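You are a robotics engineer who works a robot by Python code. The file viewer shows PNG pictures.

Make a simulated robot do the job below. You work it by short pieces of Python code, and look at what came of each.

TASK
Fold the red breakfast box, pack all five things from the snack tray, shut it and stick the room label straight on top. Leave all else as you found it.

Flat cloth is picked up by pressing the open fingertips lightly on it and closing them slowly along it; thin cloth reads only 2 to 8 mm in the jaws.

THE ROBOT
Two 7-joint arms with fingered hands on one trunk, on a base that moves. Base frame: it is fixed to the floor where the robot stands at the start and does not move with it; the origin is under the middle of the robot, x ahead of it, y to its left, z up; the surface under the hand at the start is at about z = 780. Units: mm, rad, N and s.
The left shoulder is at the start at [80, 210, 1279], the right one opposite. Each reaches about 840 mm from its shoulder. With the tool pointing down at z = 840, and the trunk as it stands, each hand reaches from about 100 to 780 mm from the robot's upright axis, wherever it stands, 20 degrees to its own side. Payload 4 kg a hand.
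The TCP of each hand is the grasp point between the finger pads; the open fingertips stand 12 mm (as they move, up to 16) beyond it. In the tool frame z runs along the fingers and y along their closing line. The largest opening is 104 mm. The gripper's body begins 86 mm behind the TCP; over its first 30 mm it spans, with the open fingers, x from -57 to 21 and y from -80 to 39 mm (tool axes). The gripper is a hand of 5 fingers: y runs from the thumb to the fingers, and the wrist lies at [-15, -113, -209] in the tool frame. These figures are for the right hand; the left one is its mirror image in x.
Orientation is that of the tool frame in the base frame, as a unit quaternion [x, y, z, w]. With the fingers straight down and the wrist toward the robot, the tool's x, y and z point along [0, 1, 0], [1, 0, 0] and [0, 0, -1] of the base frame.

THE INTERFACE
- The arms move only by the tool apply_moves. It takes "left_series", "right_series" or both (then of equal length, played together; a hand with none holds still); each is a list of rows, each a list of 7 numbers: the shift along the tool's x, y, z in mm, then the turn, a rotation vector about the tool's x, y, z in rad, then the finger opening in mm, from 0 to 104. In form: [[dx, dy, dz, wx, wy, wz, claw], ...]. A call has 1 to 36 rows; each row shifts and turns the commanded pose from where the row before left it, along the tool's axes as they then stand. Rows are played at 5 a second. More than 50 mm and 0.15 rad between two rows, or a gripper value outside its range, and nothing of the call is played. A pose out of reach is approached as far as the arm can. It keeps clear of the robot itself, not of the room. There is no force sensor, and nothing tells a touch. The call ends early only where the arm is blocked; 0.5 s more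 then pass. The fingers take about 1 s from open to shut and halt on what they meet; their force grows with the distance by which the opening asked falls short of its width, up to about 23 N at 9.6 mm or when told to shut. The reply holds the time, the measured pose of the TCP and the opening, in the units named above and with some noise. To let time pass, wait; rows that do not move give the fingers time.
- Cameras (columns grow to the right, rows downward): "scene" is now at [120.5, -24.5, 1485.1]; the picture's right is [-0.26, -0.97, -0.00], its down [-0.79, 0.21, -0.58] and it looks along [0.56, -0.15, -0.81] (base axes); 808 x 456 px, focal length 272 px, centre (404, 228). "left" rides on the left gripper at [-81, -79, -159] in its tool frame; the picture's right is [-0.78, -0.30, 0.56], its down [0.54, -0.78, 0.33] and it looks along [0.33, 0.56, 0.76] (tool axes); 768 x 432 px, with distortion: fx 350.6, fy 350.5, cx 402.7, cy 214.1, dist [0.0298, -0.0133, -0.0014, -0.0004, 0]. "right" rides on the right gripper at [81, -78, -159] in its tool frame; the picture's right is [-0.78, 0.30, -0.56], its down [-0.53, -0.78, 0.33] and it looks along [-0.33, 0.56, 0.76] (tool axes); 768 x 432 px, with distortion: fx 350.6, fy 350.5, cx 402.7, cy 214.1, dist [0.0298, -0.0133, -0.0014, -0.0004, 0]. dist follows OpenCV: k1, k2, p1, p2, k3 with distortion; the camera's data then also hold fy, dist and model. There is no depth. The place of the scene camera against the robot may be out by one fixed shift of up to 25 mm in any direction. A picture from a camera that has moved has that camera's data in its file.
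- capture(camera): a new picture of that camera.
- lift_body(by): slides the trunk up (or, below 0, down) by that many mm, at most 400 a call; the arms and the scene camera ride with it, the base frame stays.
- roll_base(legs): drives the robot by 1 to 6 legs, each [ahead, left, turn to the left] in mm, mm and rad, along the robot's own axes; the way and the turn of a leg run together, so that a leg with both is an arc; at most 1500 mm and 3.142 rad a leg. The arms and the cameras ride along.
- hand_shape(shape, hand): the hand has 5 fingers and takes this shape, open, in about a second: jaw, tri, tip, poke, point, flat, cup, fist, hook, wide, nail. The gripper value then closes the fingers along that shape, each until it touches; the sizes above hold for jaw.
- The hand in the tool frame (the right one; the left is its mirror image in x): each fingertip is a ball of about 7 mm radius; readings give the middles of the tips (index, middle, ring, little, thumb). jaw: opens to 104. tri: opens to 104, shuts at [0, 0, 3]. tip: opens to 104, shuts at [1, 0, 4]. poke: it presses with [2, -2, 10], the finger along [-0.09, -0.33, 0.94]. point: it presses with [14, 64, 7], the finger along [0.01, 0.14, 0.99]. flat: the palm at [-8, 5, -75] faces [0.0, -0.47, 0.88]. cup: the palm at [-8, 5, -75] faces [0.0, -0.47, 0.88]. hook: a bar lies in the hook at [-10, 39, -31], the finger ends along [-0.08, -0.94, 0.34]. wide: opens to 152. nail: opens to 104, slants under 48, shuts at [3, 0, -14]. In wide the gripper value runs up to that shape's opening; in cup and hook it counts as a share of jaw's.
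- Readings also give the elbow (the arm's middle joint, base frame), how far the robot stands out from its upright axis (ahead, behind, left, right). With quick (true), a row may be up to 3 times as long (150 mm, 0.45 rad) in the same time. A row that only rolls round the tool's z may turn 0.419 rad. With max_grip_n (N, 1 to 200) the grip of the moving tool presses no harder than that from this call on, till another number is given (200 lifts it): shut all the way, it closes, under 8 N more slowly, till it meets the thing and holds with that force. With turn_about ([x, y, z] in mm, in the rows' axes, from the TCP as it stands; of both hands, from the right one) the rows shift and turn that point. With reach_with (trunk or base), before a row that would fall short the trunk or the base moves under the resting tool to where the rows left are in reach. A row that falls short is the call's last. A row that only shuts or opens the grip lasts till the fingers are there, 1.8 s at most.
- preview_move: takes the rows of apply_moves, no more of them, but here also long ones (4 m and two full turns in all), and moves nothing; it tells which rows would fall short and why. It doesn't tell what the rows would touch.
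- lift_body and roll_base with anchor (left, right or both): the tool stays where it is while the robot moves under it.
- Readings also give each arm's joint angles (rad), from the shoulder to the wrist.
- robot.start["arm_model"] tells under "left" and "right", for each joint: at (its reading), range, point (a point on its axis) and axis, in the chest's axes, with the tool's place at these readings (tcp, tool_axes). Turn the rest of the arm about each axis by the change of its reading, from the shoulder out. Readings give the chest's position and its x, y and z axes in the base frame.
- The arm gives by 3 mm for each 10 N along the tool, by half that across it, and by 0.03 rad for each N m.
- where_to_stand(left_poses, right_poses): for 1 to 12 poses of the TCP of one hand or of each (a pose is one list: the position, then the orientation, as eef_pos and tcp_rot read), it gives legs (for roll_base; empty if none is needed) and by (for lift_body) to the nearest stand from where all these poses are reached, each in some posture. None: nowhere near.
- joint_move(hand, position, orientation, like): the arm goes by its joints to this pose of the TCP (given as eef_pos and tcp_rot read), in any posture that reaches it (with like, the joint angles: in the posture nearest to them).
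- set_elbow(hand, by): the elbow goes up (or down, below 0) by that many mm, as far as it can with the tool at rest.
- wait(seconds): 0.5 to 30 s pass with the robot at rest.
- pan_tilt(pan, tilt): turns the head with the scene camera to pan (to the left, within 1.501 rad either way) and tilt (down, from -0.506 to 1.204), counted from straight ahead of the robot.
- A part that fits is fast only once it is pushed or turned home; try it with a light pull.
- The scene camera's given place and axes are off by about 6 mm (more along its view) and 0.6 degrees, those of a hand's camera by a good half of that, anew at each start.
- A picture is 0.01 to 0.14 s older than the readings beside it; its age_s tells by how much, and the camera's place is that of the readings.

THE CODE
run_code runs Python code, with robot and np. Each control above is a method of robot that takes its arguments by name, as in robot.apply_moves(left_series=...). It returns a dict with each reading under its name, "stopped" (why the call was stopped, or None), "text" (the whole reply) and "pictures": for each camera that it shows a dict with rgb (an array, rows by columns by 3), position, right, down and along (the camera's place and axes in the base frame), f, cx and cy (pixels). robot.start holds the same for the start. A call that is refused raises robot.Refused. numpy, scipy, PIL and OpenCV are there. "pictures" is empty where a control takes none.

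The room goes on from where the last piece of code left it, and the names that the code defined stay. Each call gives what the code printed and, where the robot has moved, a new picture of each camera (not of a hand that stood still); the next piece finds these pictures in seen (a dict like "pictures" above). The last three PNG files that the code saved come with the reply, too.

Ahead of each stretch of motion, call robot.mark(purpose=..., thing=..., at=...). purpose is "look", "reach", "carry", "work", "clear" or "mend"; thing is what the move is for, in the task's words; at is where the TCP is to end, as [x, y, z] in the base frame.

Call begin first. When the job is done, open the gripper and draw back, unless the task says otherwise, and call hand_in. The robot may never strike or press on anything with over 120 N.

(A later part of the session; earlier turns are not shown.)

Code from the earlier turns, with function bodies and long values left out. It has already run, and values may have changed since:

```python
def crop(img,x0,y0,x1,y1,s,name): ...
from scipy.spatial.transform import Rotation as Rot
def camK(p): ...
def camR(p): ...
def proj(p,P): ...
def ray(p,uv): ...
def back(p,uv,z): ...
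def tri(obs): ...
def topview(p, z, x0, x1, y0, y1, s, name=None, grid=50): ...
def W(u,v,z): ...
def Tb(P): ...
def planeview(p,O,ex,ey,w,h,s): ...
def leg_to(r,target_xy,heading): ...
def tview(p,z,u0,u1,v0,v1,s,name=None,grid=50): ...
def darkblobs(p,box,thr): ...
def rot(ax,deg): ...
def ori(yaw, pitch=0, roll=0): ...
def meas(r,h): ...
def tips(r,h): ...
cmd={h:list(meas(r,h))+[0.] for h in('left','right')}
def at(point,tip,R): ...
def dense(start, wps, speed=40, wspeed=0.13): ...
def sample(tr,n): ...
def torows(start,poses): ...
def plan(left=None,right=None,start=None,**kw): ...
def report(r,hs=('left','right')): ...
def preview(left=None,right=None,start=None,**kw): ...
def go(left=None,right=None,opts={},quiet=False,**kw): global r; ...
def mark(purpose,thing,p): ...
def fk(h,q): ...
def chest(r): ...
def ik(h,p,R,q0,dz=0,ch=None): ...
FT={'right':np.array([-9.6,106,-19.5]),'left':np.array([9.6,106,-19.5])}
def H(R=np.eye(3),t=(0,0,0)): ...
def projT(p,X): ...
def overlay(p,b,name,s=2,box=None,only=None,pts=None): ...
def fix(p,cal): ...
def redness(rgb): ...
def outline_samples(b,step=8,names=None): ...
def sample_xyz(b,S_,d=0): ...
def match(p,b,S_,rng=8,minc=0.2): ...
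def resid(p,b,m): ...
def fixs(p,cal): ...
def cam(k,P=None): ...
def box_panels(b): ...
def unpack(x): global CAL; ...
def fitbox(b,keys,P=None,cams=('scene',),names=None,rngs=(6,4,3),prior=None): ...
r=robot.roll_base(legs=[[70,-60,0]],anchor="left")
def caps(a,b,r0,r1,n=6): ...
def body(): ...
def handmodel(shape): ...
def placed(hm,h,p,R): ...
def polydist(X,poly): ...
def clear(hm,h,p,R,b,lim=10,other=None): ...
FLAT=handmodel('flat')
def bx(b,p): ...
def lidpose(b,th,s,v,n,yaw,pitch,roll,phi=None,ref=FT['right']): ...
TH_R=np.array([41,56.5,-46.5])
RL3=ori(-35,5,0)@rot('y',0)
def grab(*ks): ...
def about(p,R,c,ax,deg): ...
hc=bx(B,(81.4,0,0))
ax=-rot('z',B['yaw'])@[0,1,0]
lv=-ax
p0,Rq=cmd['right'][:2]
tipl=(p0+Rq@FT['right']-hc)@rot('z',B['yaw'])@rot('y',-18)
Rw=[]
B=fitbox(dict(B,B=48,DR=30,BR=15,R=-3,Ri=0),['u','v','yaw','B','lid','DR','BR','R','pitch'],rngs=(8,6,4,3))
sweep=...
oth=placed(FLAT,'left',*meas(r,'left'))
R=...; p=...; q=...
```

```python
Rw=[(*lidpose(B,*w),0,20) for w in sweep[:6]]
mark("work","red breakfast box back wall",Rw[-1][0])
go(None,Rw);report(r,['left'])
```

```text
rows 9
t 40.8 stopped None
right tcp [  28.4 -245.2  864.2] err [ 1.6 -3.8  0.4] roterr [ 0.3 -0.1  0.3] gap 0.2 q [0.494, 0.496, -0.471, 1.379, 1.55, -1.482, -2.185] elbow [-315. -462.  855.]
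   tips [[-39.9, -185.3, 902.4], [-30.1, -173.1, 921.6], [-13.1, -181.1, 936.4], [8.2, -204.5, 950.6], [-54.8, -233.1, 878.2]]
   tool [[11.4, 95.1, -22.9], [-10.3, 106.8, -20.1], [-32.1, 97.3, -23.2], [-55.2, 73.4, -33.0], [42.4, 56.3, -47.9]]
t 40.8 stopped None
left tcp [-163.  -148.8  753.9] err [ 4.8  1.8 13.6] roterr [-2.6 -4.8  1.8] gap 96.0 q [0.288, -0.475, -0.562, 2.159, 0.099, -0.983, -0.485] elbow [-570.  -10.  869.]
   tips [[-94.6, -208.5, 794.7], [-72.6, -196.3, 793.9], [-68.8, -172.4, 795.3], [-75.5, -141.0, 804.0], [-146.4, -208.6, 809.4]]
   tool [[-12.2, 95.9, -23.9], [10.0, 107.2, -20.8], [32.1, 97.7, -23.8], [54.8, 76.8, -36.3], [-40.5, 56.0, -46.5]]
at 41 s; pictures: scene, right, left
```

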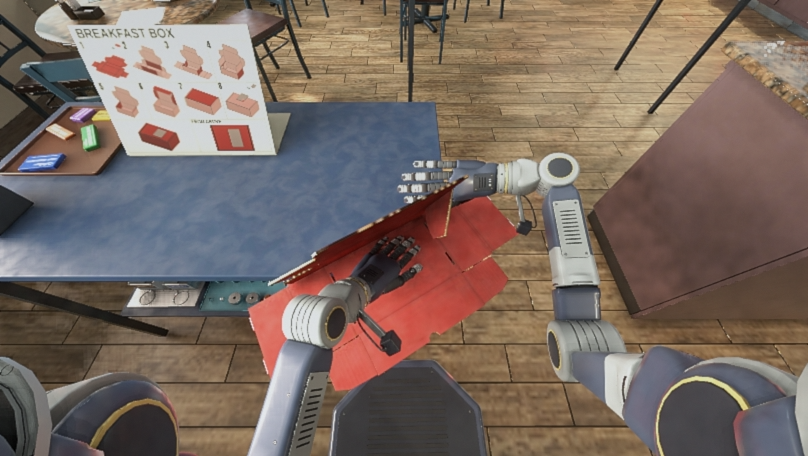

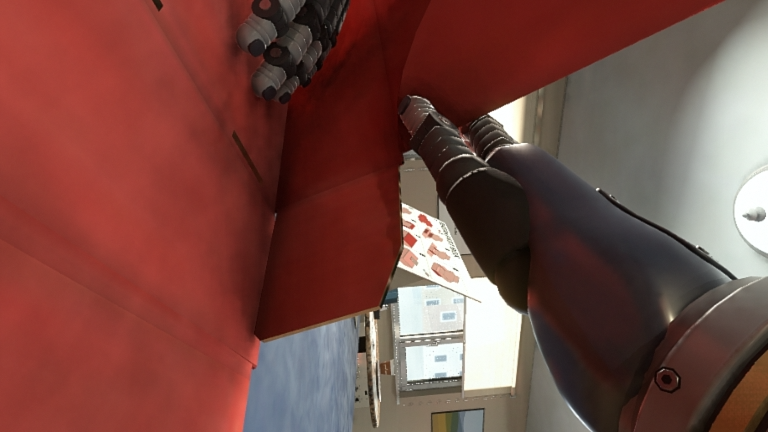

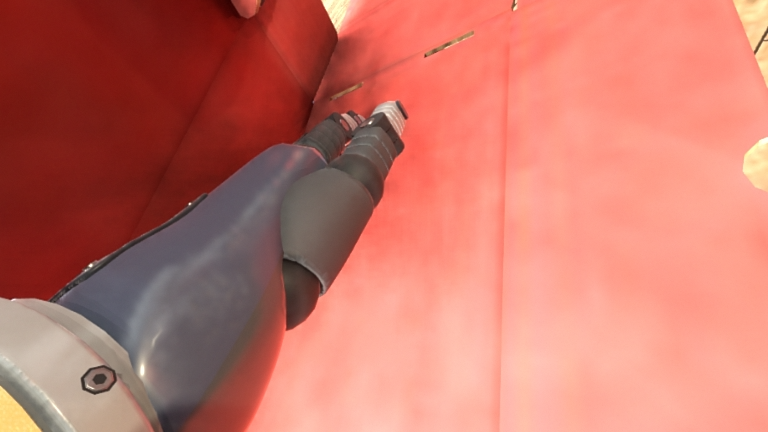

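```python
P9=dict(seen)
B=fitbox(dict(B,u=-130,v=-165,yaw=30,B=112,lid=0,DR=25,BR=0,pitch=-3),['u','v','yaw','pitch'],names=['L','Li','R','Ri','F','FR'],rngs=(12,8,6,4,3))
overlay(cam('scene'),B,'a.png',4,(230,130,580,420),pts=tips(r,'right'))
overlay(cam('right'),B,'b.png',2)
overlay(cam('left'),B,'c.png',2)
```

```text
{'u': -133.0, 'v': -160.2, 'yaw': 31.3, 'pitch': -3.3} [(90, np.float64(0.54))]
at 41 s; pictures: a.png, b.png, c.png
```

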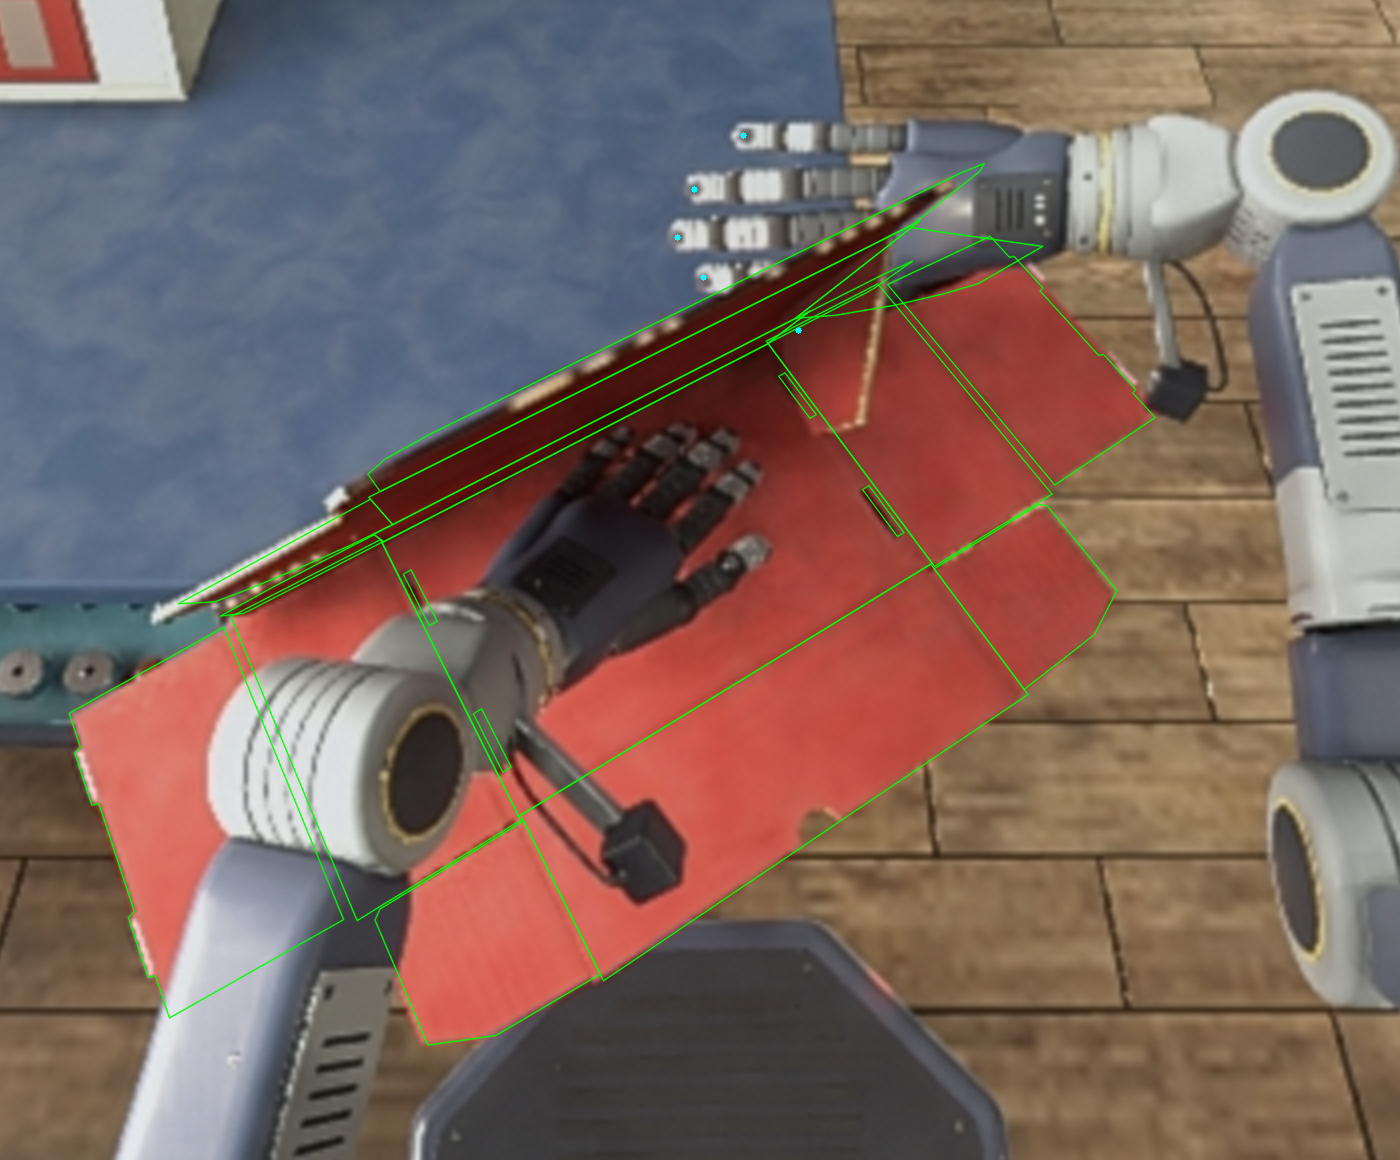

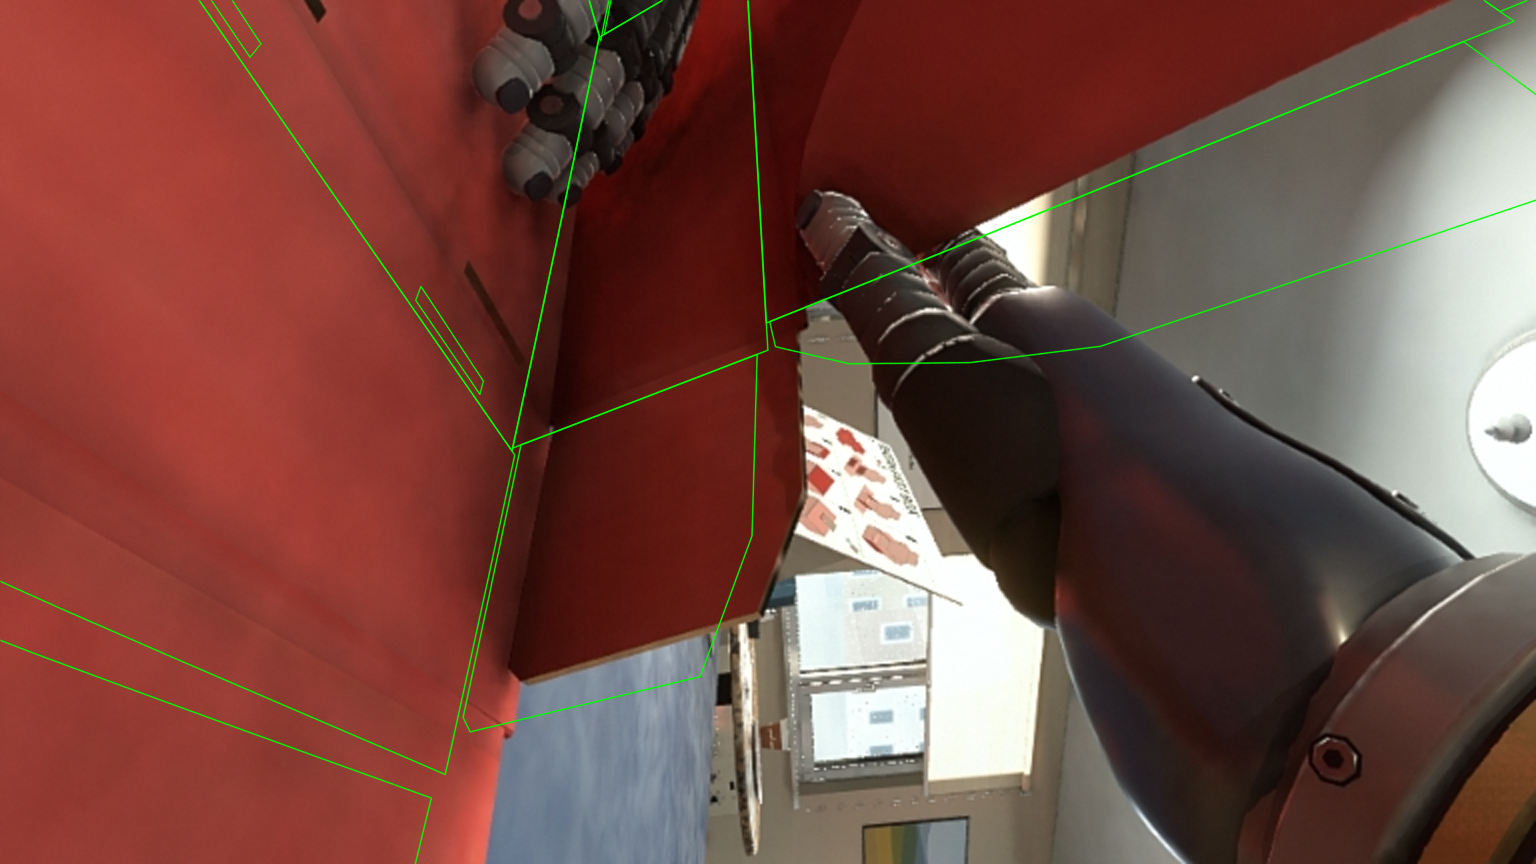

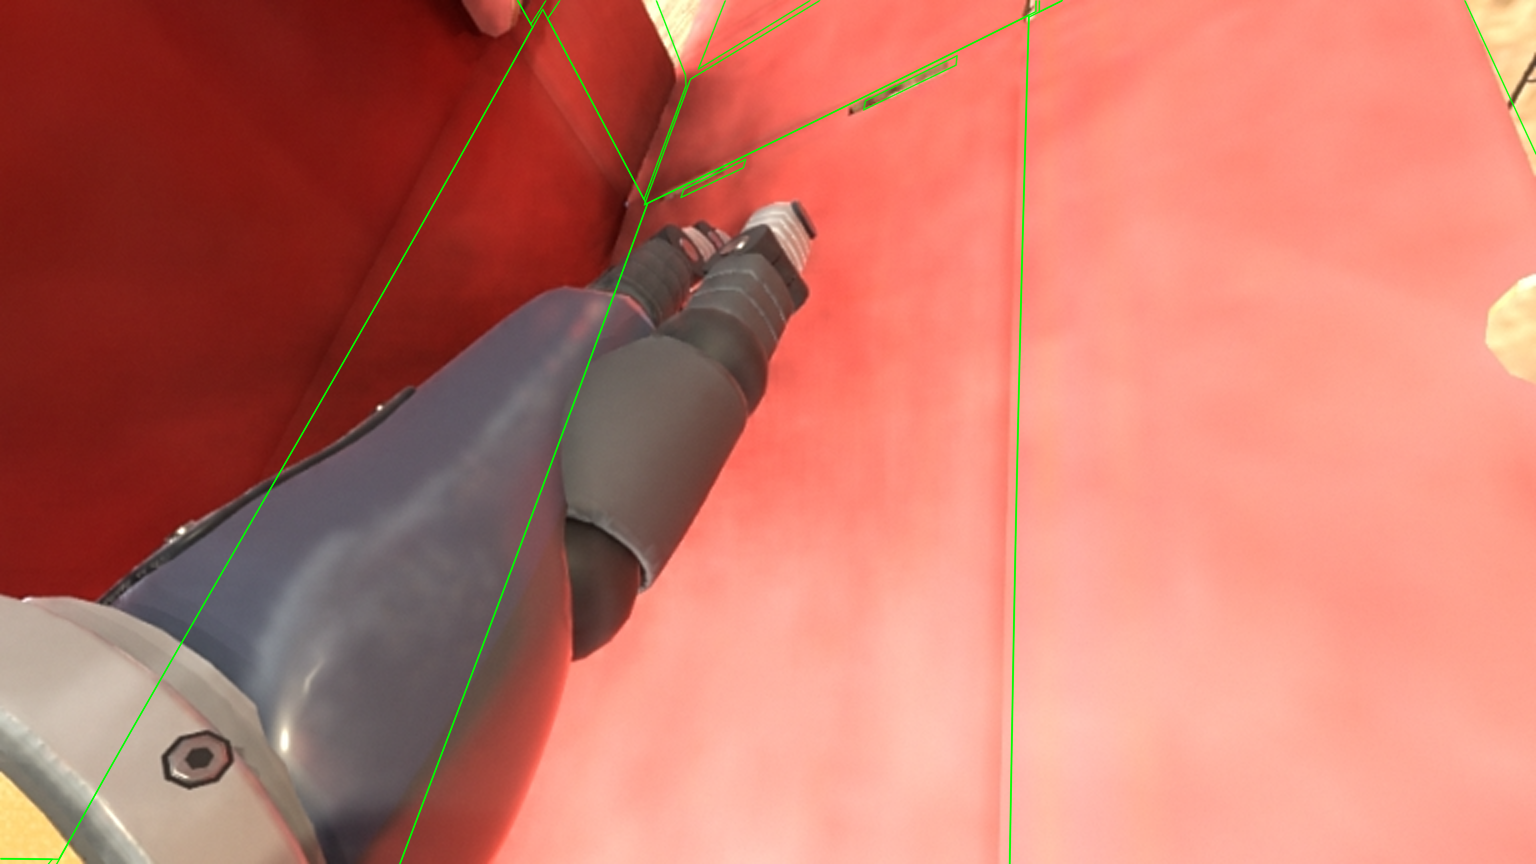

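```python
p0,Rq=cmd['right'][:2];ub=rot('z',31)@[1,0,0];vb=rot('z',31)@[0,1,0]
t0=p0+Rq@FT['right']
R1=rot('z',-6)@Rq;R2=rot('z',-18)@Rq
Rw=[(at(t0+ub*38-vb*18+[0,0,3],FT['right'],R1),R1,0,20),(at(t0+ub*52-vb*125+[0,0,12],FT['right'],R2),R2,0,30)]
q=np.array(r['right_joint angles'])
for p,R,*_ in Rw:
    q,e,pts=ik('right',p,R,q);print(q.round(2),round(e,1),np.linalg.norm(pts[5]-pts[1]).round(),clear(FLAT,'right',p,R,dict(B,B=90,DR=80,pitch=0),8))
mark("clear","red breakfast box back wall",Rw[-1][0])
if e<1: go(None,Rw);report(r,['left'])
```

```text
[ 0.45  0.53 -0.46  1.34  1.52 -1.35 -2.16] 0.0 446.0 ['index/lid -5', 'thumb/DR -7']
[ 0.55  0.6  -0.39  1.24  1.5  -1.32 -2.15] 0.0 464.0 []
rows 6
t 43.7 stopped None
right tcp [ 110.3 -335.6  874.5] err [-0.2  0.4 -1.3] roterr [ 0.1  0.1 -0.1] gap 0.2 q [0.559, 0.593, -0.401, 1.258, 1.501, -1.319, -2.152] elbow [-292. -484.  869.]
   tips [[62.2, -256.0, 914.0], [78.0, -248.5, 931.8], [91.7, -261.5, 946.6], [103.6, -290.3, 959.6], [36.9, -297.2, 889.6]]
   tool [[12.1, 97.1, -25.1], [-10.3, 106.8, -20.1], [-32.1, 97.3, -23.2], [-53.7, 73.2, -33.1], [40.8, 56.7, -47.0]]
t 43.7 stopped None
left tcp [-164.2 -148.7  752.6] err [ 3.6  1.9 12.3] roterr [-2.3 -3.5  1.4] gap 96.0 q [0.293, -0.456, -0.574, 2.147, 0.091, -1.009, -0.473] elbow [-564.   -8.  867.]
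   tips [[-95.4, -209.2, 791.5], [-74.1, -196.4, 787.8], [-69.3, -173.3, 791.8], [-75.6, -141.9, 800.8], [-146.8, -209.0, 807.4]]
   tool [[-12.2, 95.9, -23.9], [10.2, 105.8, -18.5], [32.1, 97.7, -23.8], [54.8, 76.8, -36.3], [-40.5, 56.0, -46.5]]
at 44 s; pictures: scene, right, left
```

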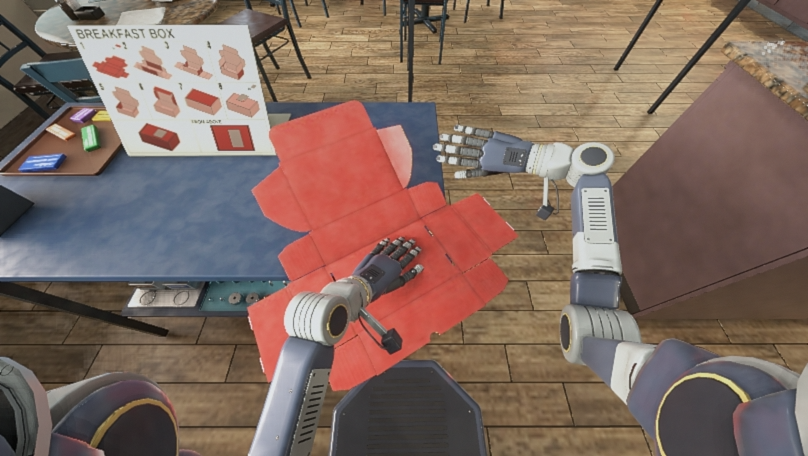

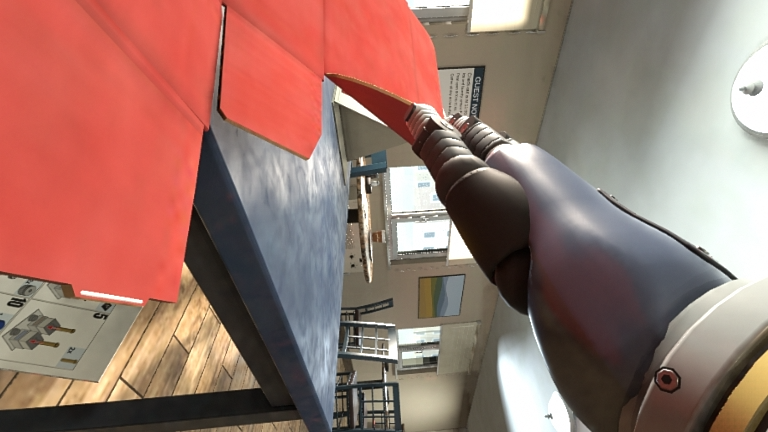

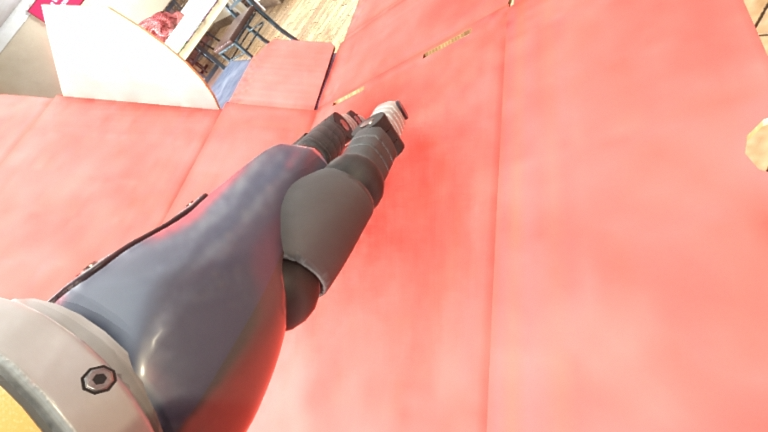

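```python
P10=dict(seen)
B=fitbox(dict(B,B=42,lid=0,DR=55,BR=0,pitch=0),['u','v','yaw','B','lid'],names=['L','Li','R','Ri','F','FR','lid','tuck','DL','BL','BR'],rngs=(12,8,6,4,3))
B=fitbox(B,['u','v','yaw','B','lid','DR','BR','tuck','BL','DL'],rngs=(4,3))
overlay(cam('scene'),B,'a.png',4,(230,90,580,400),pts=tips(r,'right'))
overlay(cam('right'),B,'b.png',2)
overlay(cam('left'),B,'c.png',2)
```

```text
{'u': -135.4, 'v': -157.1, 'yaw': 30.1, 'B': 36.6, 'lid': -4.0} [(223, np.float64(0.36))]
{'u': -135.7, 'v': -157.2, 'yaw': 30.2, 'B': 36.7, 'lid': -1.9, 'DR': 60.6, 'BR': 0.3, 'tuck': -6.5, 'BL': -5.3, 'DL': -4.6} [(258, np.float64(0.32))]
at 44 s; pictures: a.png, b.png, c.png
```

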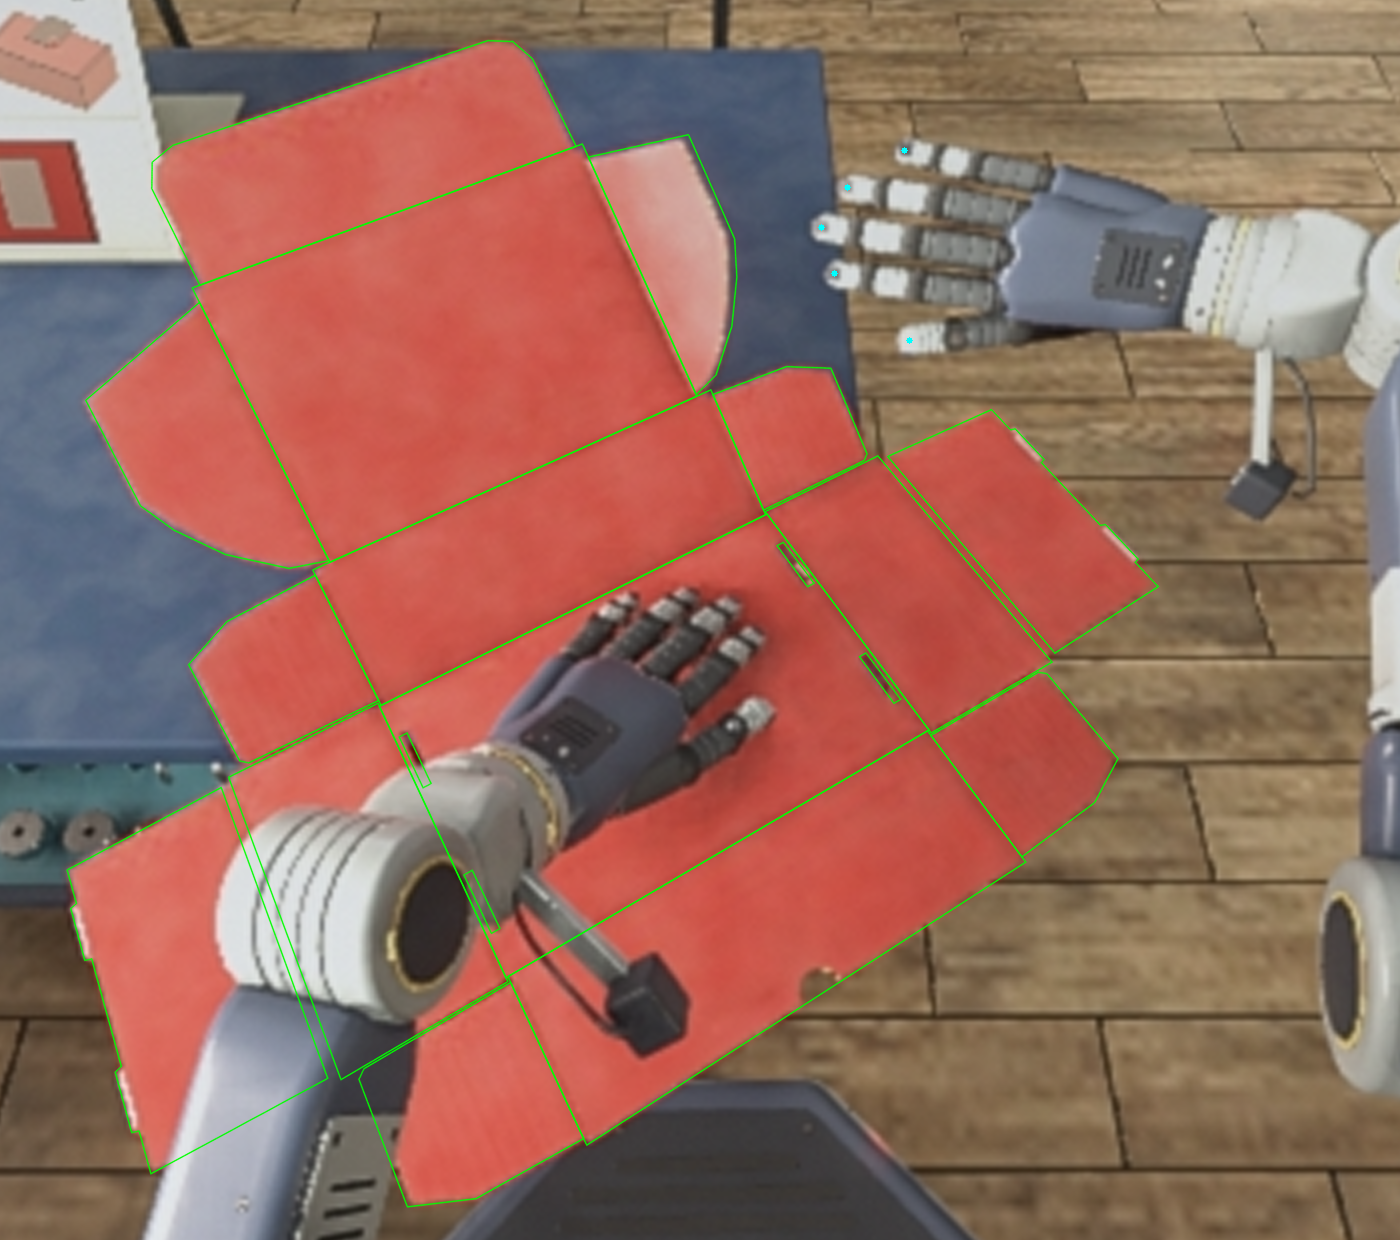

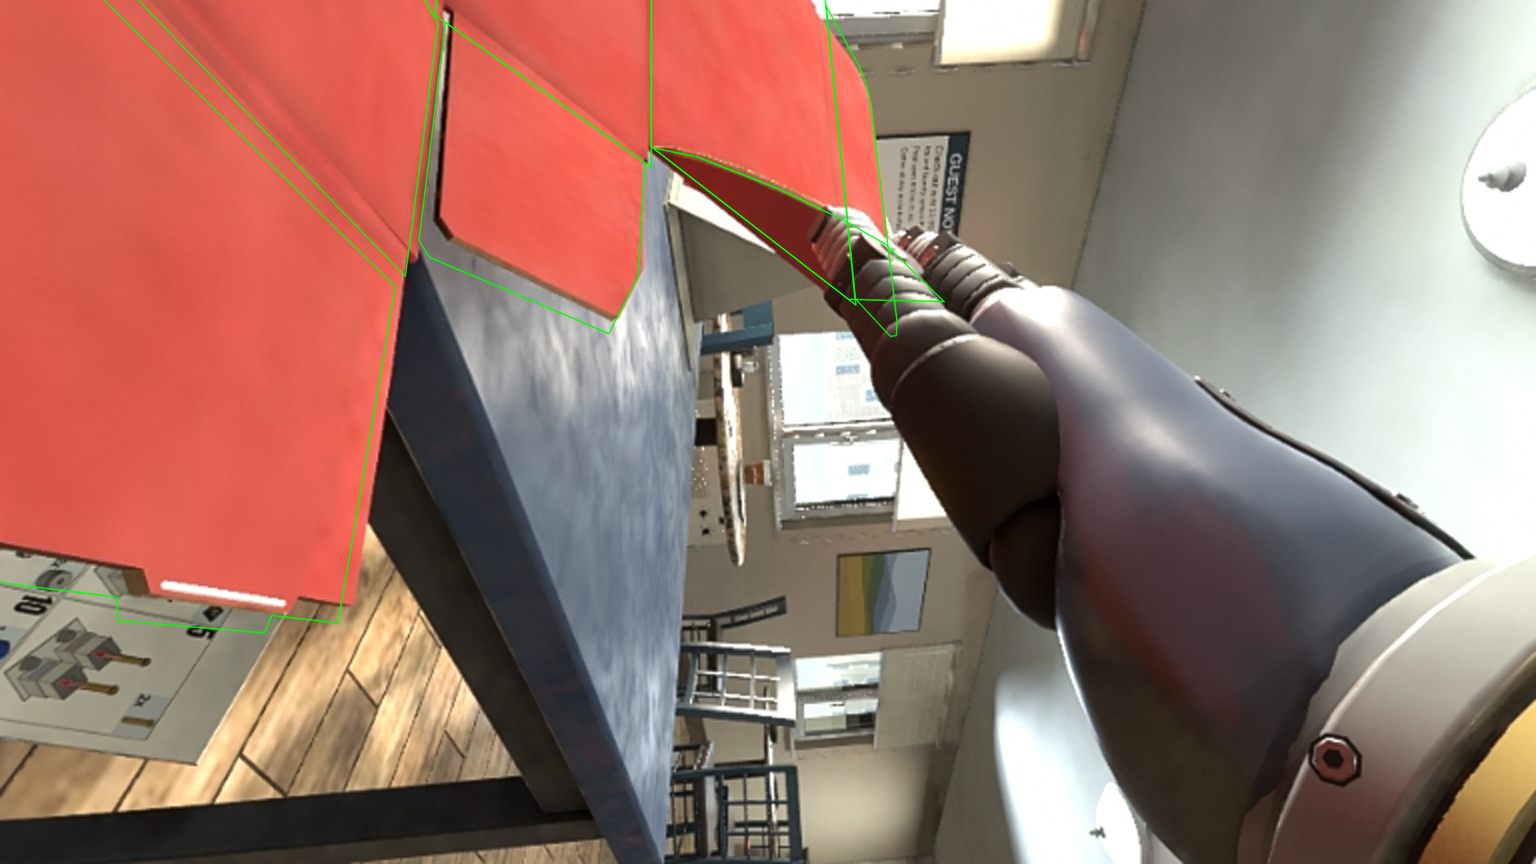

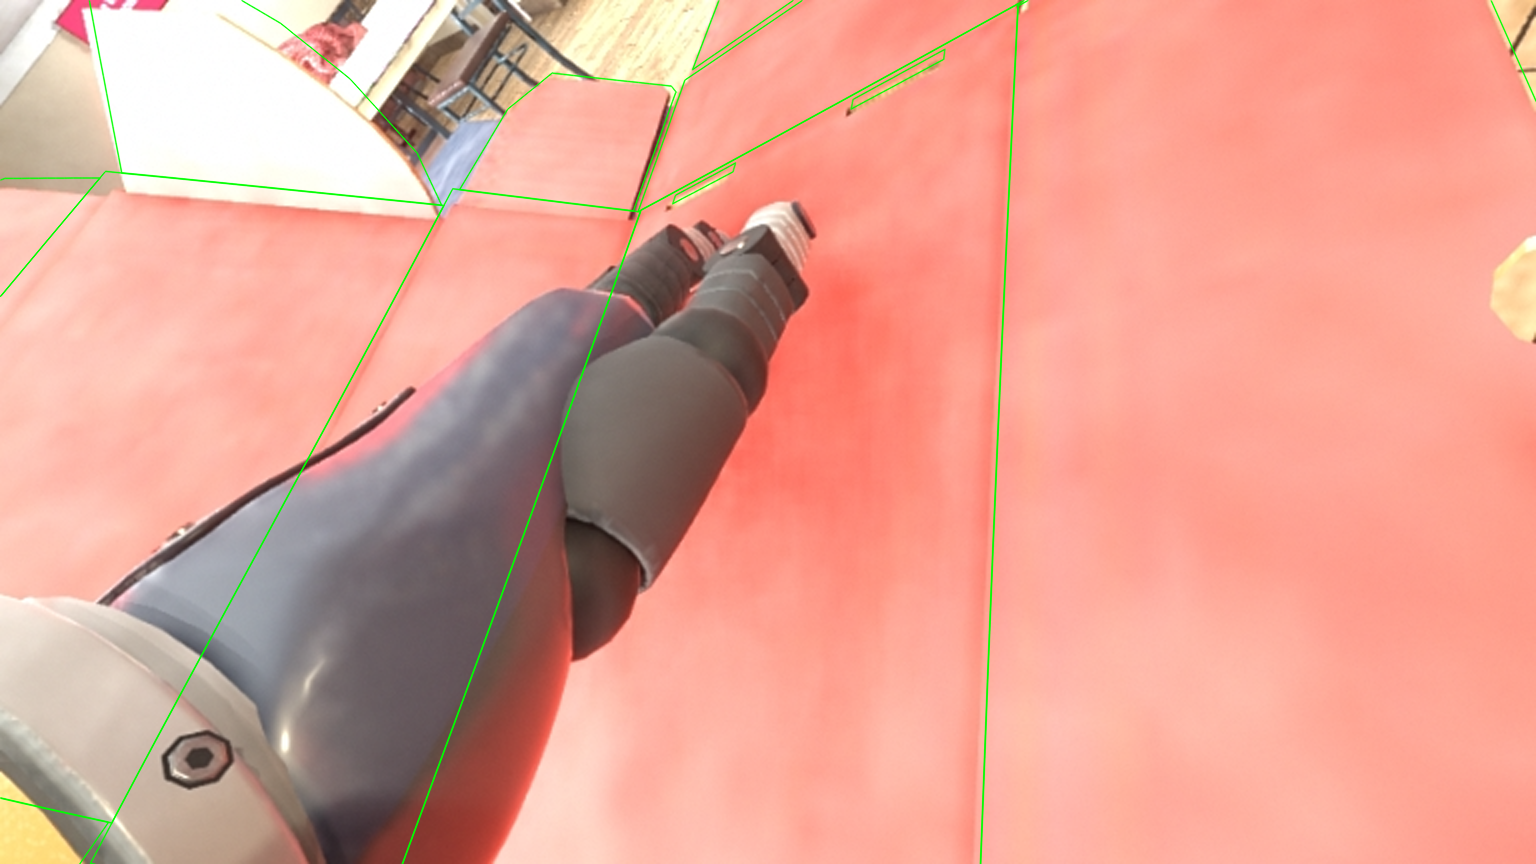

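```python
B.update(lid=-2,tuck=0,BL=0,DL=0,BR=0,B=35,DR=58)
pl0=cmd['left'][0]
L=[(pl0+[0,0,5],RL3,0,6),(pl0+[12,3,5],RL3,0,10),(pl0+[55,15,5],RL3,0,14)]
Rh=ori(72,-20,0);Bn=dict(B,u=B['u']+45,v=B['v']+12)
ph=at(bx(Bn,(125,-250,35)),FT['right'],Rh)
Rw=[(ph,Rh,0,30)]
q,e,pts=ik('right',ph,Rh,np.array(r['right_joint angles']));print(q.round(2),e,np.linalg.norm(pts[5]-pts[1]),clear(FLAT,'right',ph,Rh,Bn,15))
ps=preview(L,Rw)
for p,R,g in ps['right']: print(clear(FLAT,'right',p,R,Bn,15),end=' ')
```

```text
[ 0.35  1.12 -0.7   0.84  0.9  -1.66 -1.05] 0.008912290325130941 530.9972283927084 []
10 every row is in reach
left fingertips at the last pose, as now bent (base frame): [[377.0, -789.0, 787.0], [402.0, -784.0, 783.0], [414.0, -765.0, 787.0], [419.0, -733.0, 798.0], [329.0, -771.0, 805.0]]
right fingertips at the last pose, as now bent (base frame): [[494.0, -939.0, 825.0], [516.0, -948.0, 817.0], [528.0, -967.0, 823.0], [534.0, -996.0, 841.0], [454.0, -946.0, 860.0]]
[] [] [] [] [] [] [] [] [] []
at 44 s; pictures: scene
```

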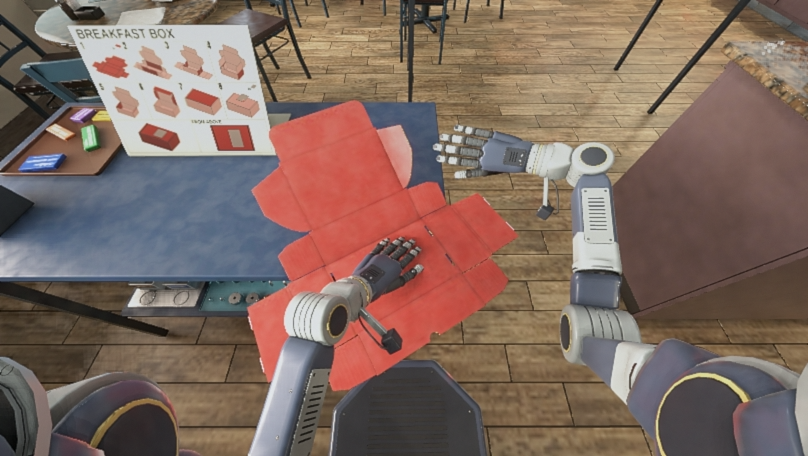

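```python
mark("work","red breakfast box",L[-1][0])
go(L,Rw);
```

```text
rows 10
t 46.9 stopped None
left tcp [-111.4 -135.3  754.4] err [1.4 0.3 9.1] roterr [-1.5 -2.4  0.3] gap 96.0 q [0.347, -0.199, -0.588, 2.042, 0.201, -1.15, -0.435] elbow [-497.   11.  839.]
   tips [[-43.0, -197.7, 791.2], [-21.7, -183.5, 788.8], [-16.3, -162.3, 791.4], [-21.8, -130.9, 801.0], [-94.2, -196.7, 808.0]]
   tool [[-12.2, 95.9, -23.9], [11.6, 104.9, -20.2], [32.1, 97.7, -23.8], [54.8, 76.8, -36.3], [-40.5, 56.0, -46.5]]
right tcp [ 100.5 -395.3  834.6] err [-0.6  1.2  0.4] roterr [-0.2  0.1  0.1] gap 0.2 q [0.346, 1.114, -0.684, 0.867, 0.885, -1.674, -1.035] elbow [-178. -496.  981.]
   tips [[119.8, -296.6, 824.6], [143.3, -296.5, 816.5], [161.7, -310.7, 822.7], [176.3, -335.6, 840.3], [83.1, -316.6, 859.1]]
   tool [[12.1, 97.1, -25.1], [-10.3, 106.8, -20.1], [-32.1, 97.3, -23.2], [-53.7, 73.2, -33.1], [40.8, 56.7, -47.0]]
at 47 s; pictures: scene, right, left
```

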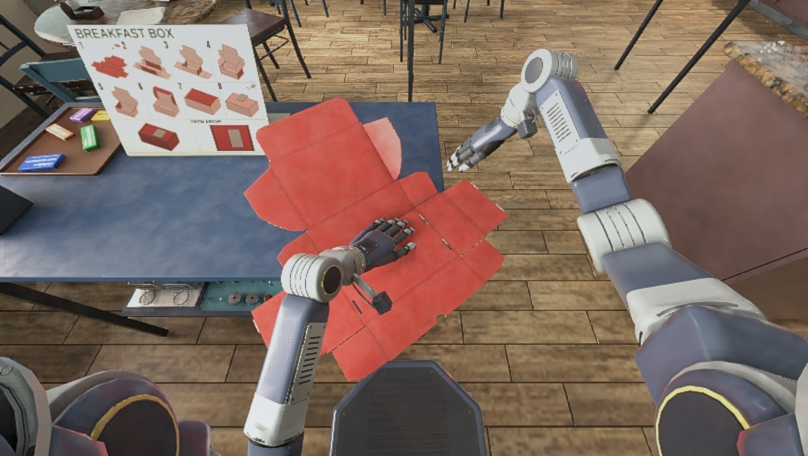

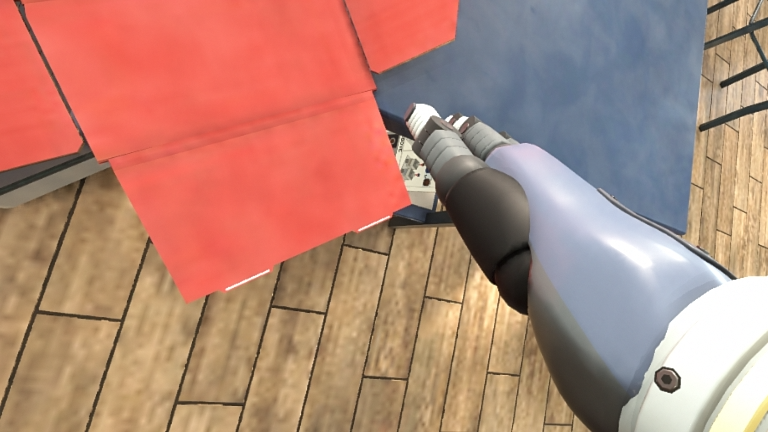

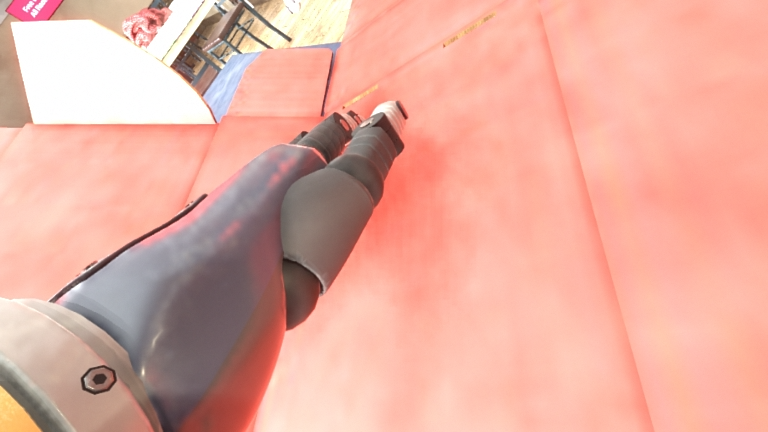

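```python
B=fitbox(Bn,['u','v','yaw','B'],rngs=(12,8,6,4,3))
B=fitbox(B,['u','v','yaw','B','DR'],rngs=(4,3))
overlay(cam('scene'),B,'a.png',4,(230,70,580,380),pts=tips(r,'right'))
overlay(cam('right'),B,'b.png',2)
def tob(b,P): return (np.array(P)-bx(b,(0,0,0)))@rot('z',b['yaw'])
print(tob(B,tips(r,'left')).round(),tob(B,tips(r,'right')).round())
```

```text
{'u': -101.8, 'v': -148.7, 'yaw': 34.2, 'B': 31.7} [(221, np.float64(0.87))]
{'u': -103.8, 'v': -149.2, 'yaw': 34.9, 'B': 32.4, 'DR': 53.2} [(229, np.float64(0.97))]
[[ 22. -75.  10.]
 [ 48. -75.   7.]
 [ 64. -61.  10.]
 [ 78. -32.  20.]
 [-19. -44.  27.]] [[  99. -249.   43.]
 [ 118. -262.   35.]
 [ 125. -284.   41.]
 [ 123. -313.   59.]
 [  57. -244.   78.]]
at 47 s; pictures: a.png, b.png
```

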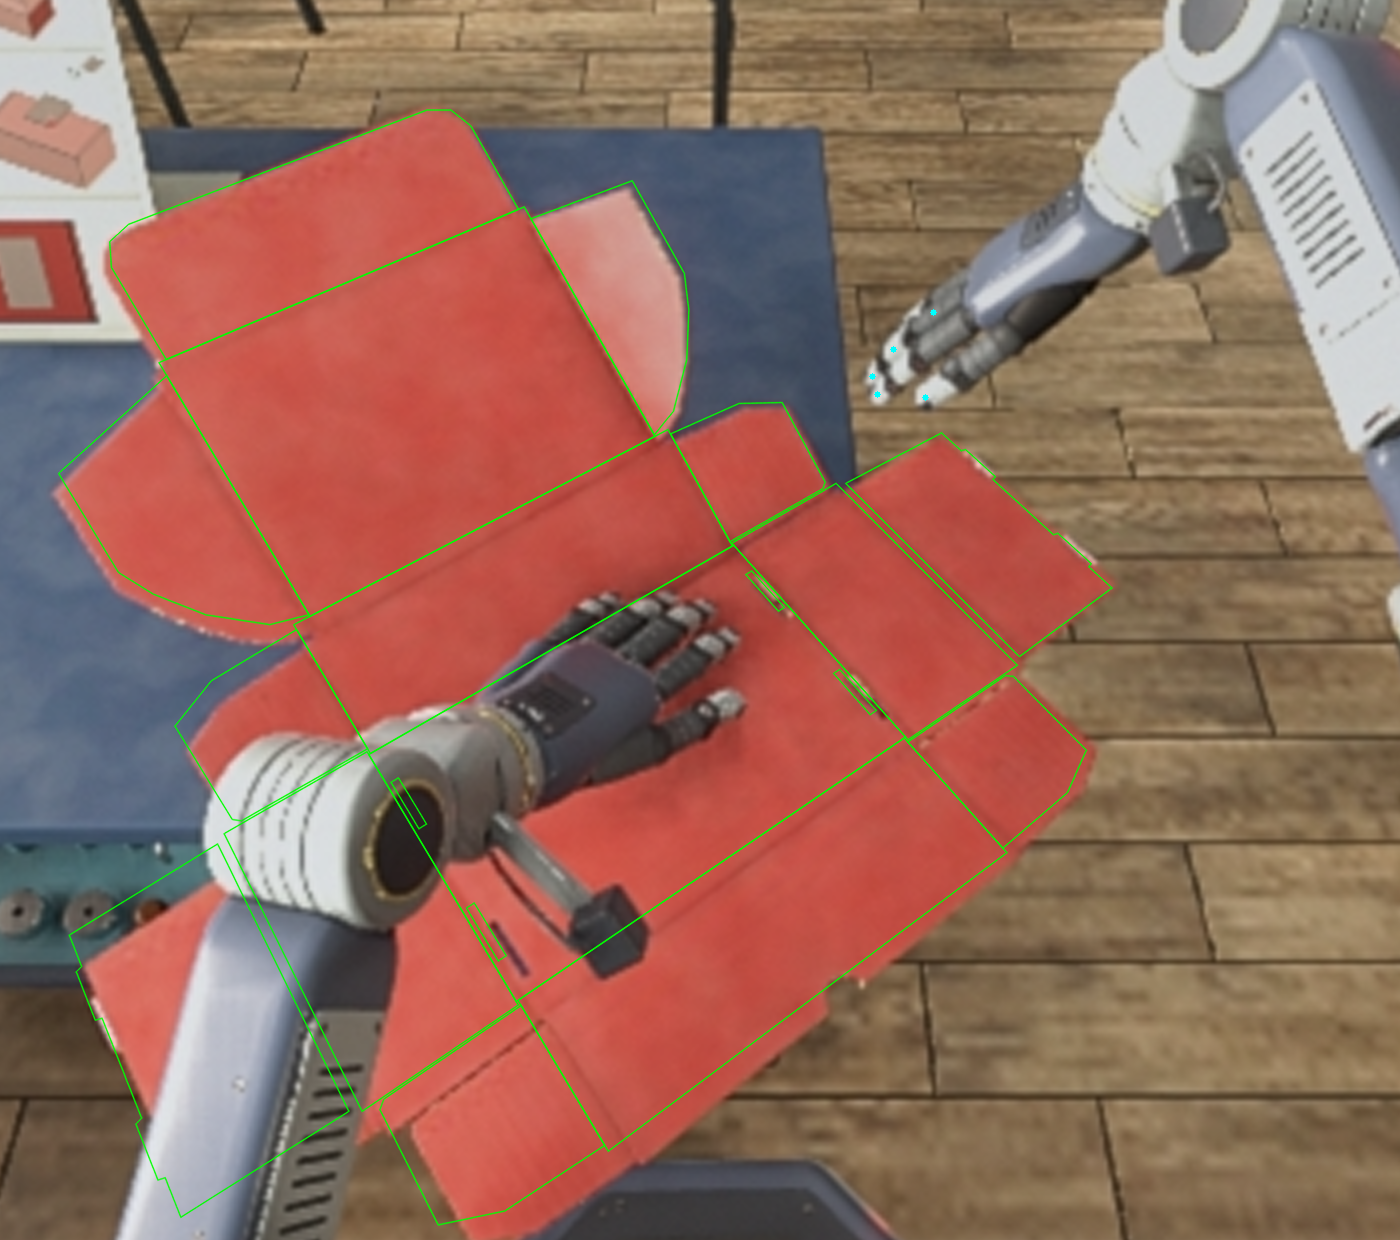

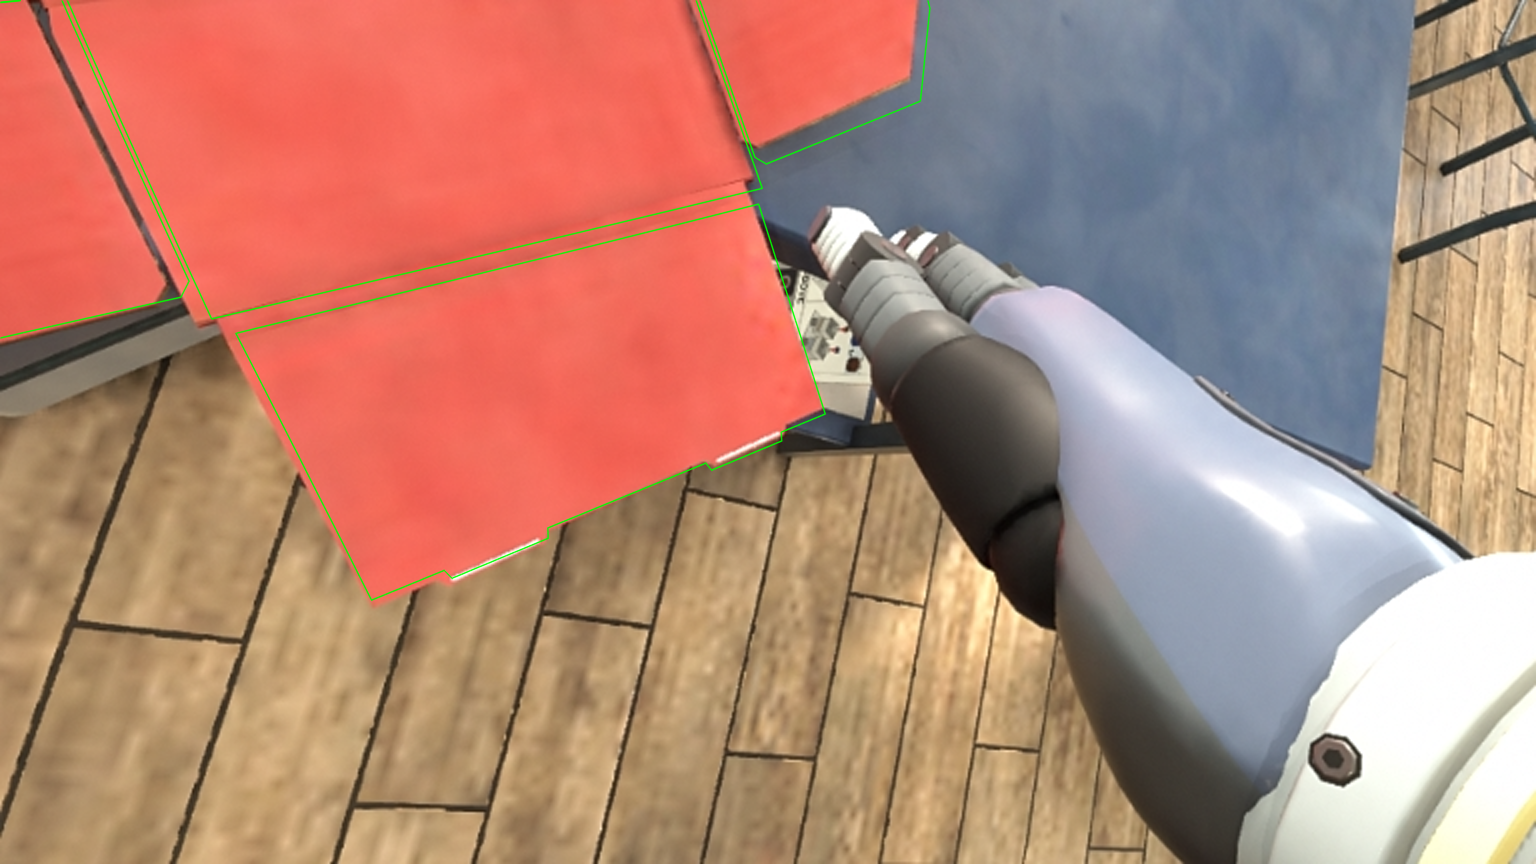

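```python
import io,contextlib
def score(b,P=None,cams=('scene',),names=None):
    S_=outline_samples(b,names=names);s=0
    for k in cams:
        c=cam(k,P);m=match(c,b,S_,3 if k=='scene' else 7,0.15)
        if m:s+=np.exp(-(resid(c,b,m)/(0.8 if k=='scene' else 3))**2).sum()
    return s
def fitms(b,keys,spread,n=10,P=None,cams=('scene',),names=None,seed=0):
    rg=np.random.default_rng(seed);best=None
    for i in range(n):
        b0=dict(b,**{k:b.get(k,0)+(rg.normal()*s if i else 0) for k,s in zip(keys,spread)})
        with contextlib.redirect_stdout(io.StringIO()): bb=fitbox(b0,keys,P,cams,names,rngs=(8,5,3))
        s=score(bb,P,cams,names)
        if best is None or s>best[0]:best=(s,bb)
    print({k:best[1][k] for k in keys},round(best[0]));return best[1]
B=fitms(dict(B,u=-111,v=-151,yaw=37,B=35),['u','v','yaw','B'],[4,4,2,3],5)
overlay(cam('scene'),B,'a.png',3,(230,70,580,400),pts=tips(r,'right'))
piv=tips(r,'left')[:3].mean(0);print(piv,tob(B,piv))
def turned(b,piv,d):
    c=piv+rot('z',d)@(bx(b,(0,0,0))-piv);return dict(b,u=c[0],v=c[1],yaw=b['yaw']+d)
IX_R=np.array([11.5,95,-23])
q=np.array(r['right_joint angles']);Rw=[]
for d,uu,zz,yw in((0,100,5,72),(0,96,-12,72),(-10,89,-12,68),(-20,88,-12,62),(-30,87,-12,56),(-37,87,-12,52)):
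    b=turned(B,piv,d);R=ori(yw,-25,0);p=at(bx(b,(uu,-268,zz)),IX_R,R);Rw.append((p,R,0,16))
    q,e,pts=ik('right',p,R,q);print(d,(p+R@IX_R).round(),q.round(2),round(e,1),clear(FLAT,'right',p,R,b,10))
print(b)
```

```text
{'u': -110.4, 'v': -156.4, 'yaw': 36.6, 'B': 34.8} 161
[ -27.0210714  -181.15130579  790.46131828] [ 52.18071675 -69.5833721    9.16131828]
0 [ 130. -312.  786.] [ 0.29  1.14 -0.73  0.71  0.84 -1.6  -1.08] 0.0 []
0 [ 126. -314.  769.] [ 0.3   1.11 -0.73  0.71  0.83 -1.57 -1.09] 0.0 ['index/Ri 1']
-10 [  95. -342.  769.] [ 0.45  0.99 -0.74  0.97  0.79 -1.66 -1.  ] 0.0 ['index/Ri -3']
-20 [  64. -361.  769.] [ 0.57  0.87 -0.75  1.19  0.74 -1.73 -0.89] 0.0 ['index/Ri -4']
-30 [  30. -374.  769.] [ 0.68  0.75 -0.75  1.4   0.69 -1.8  -0.8 ] 0.0 ['index/Ri -4']
-37 [   6. -380.  769.] [ 0.75  0.66 -0.76  1.54  0.64 -1.85 -0.74] 0.0 ['index/Ri -4']
{'u': np.float64(-78.71473690399155), 'v': np.float64(-111.20534221825099), 'z': 781.3, 'yaw': -0.3999999999999986, 'B': 34.8, 'lid': -2, 'DR': 53.2, 'BR': 0, 'tuck': 0, 'pitch': 0, 'roll': 0, 'R': 0, 'Ri': 0, 'BL': 0, 'DL': 0}
at 47 s; pictures: a.png
```

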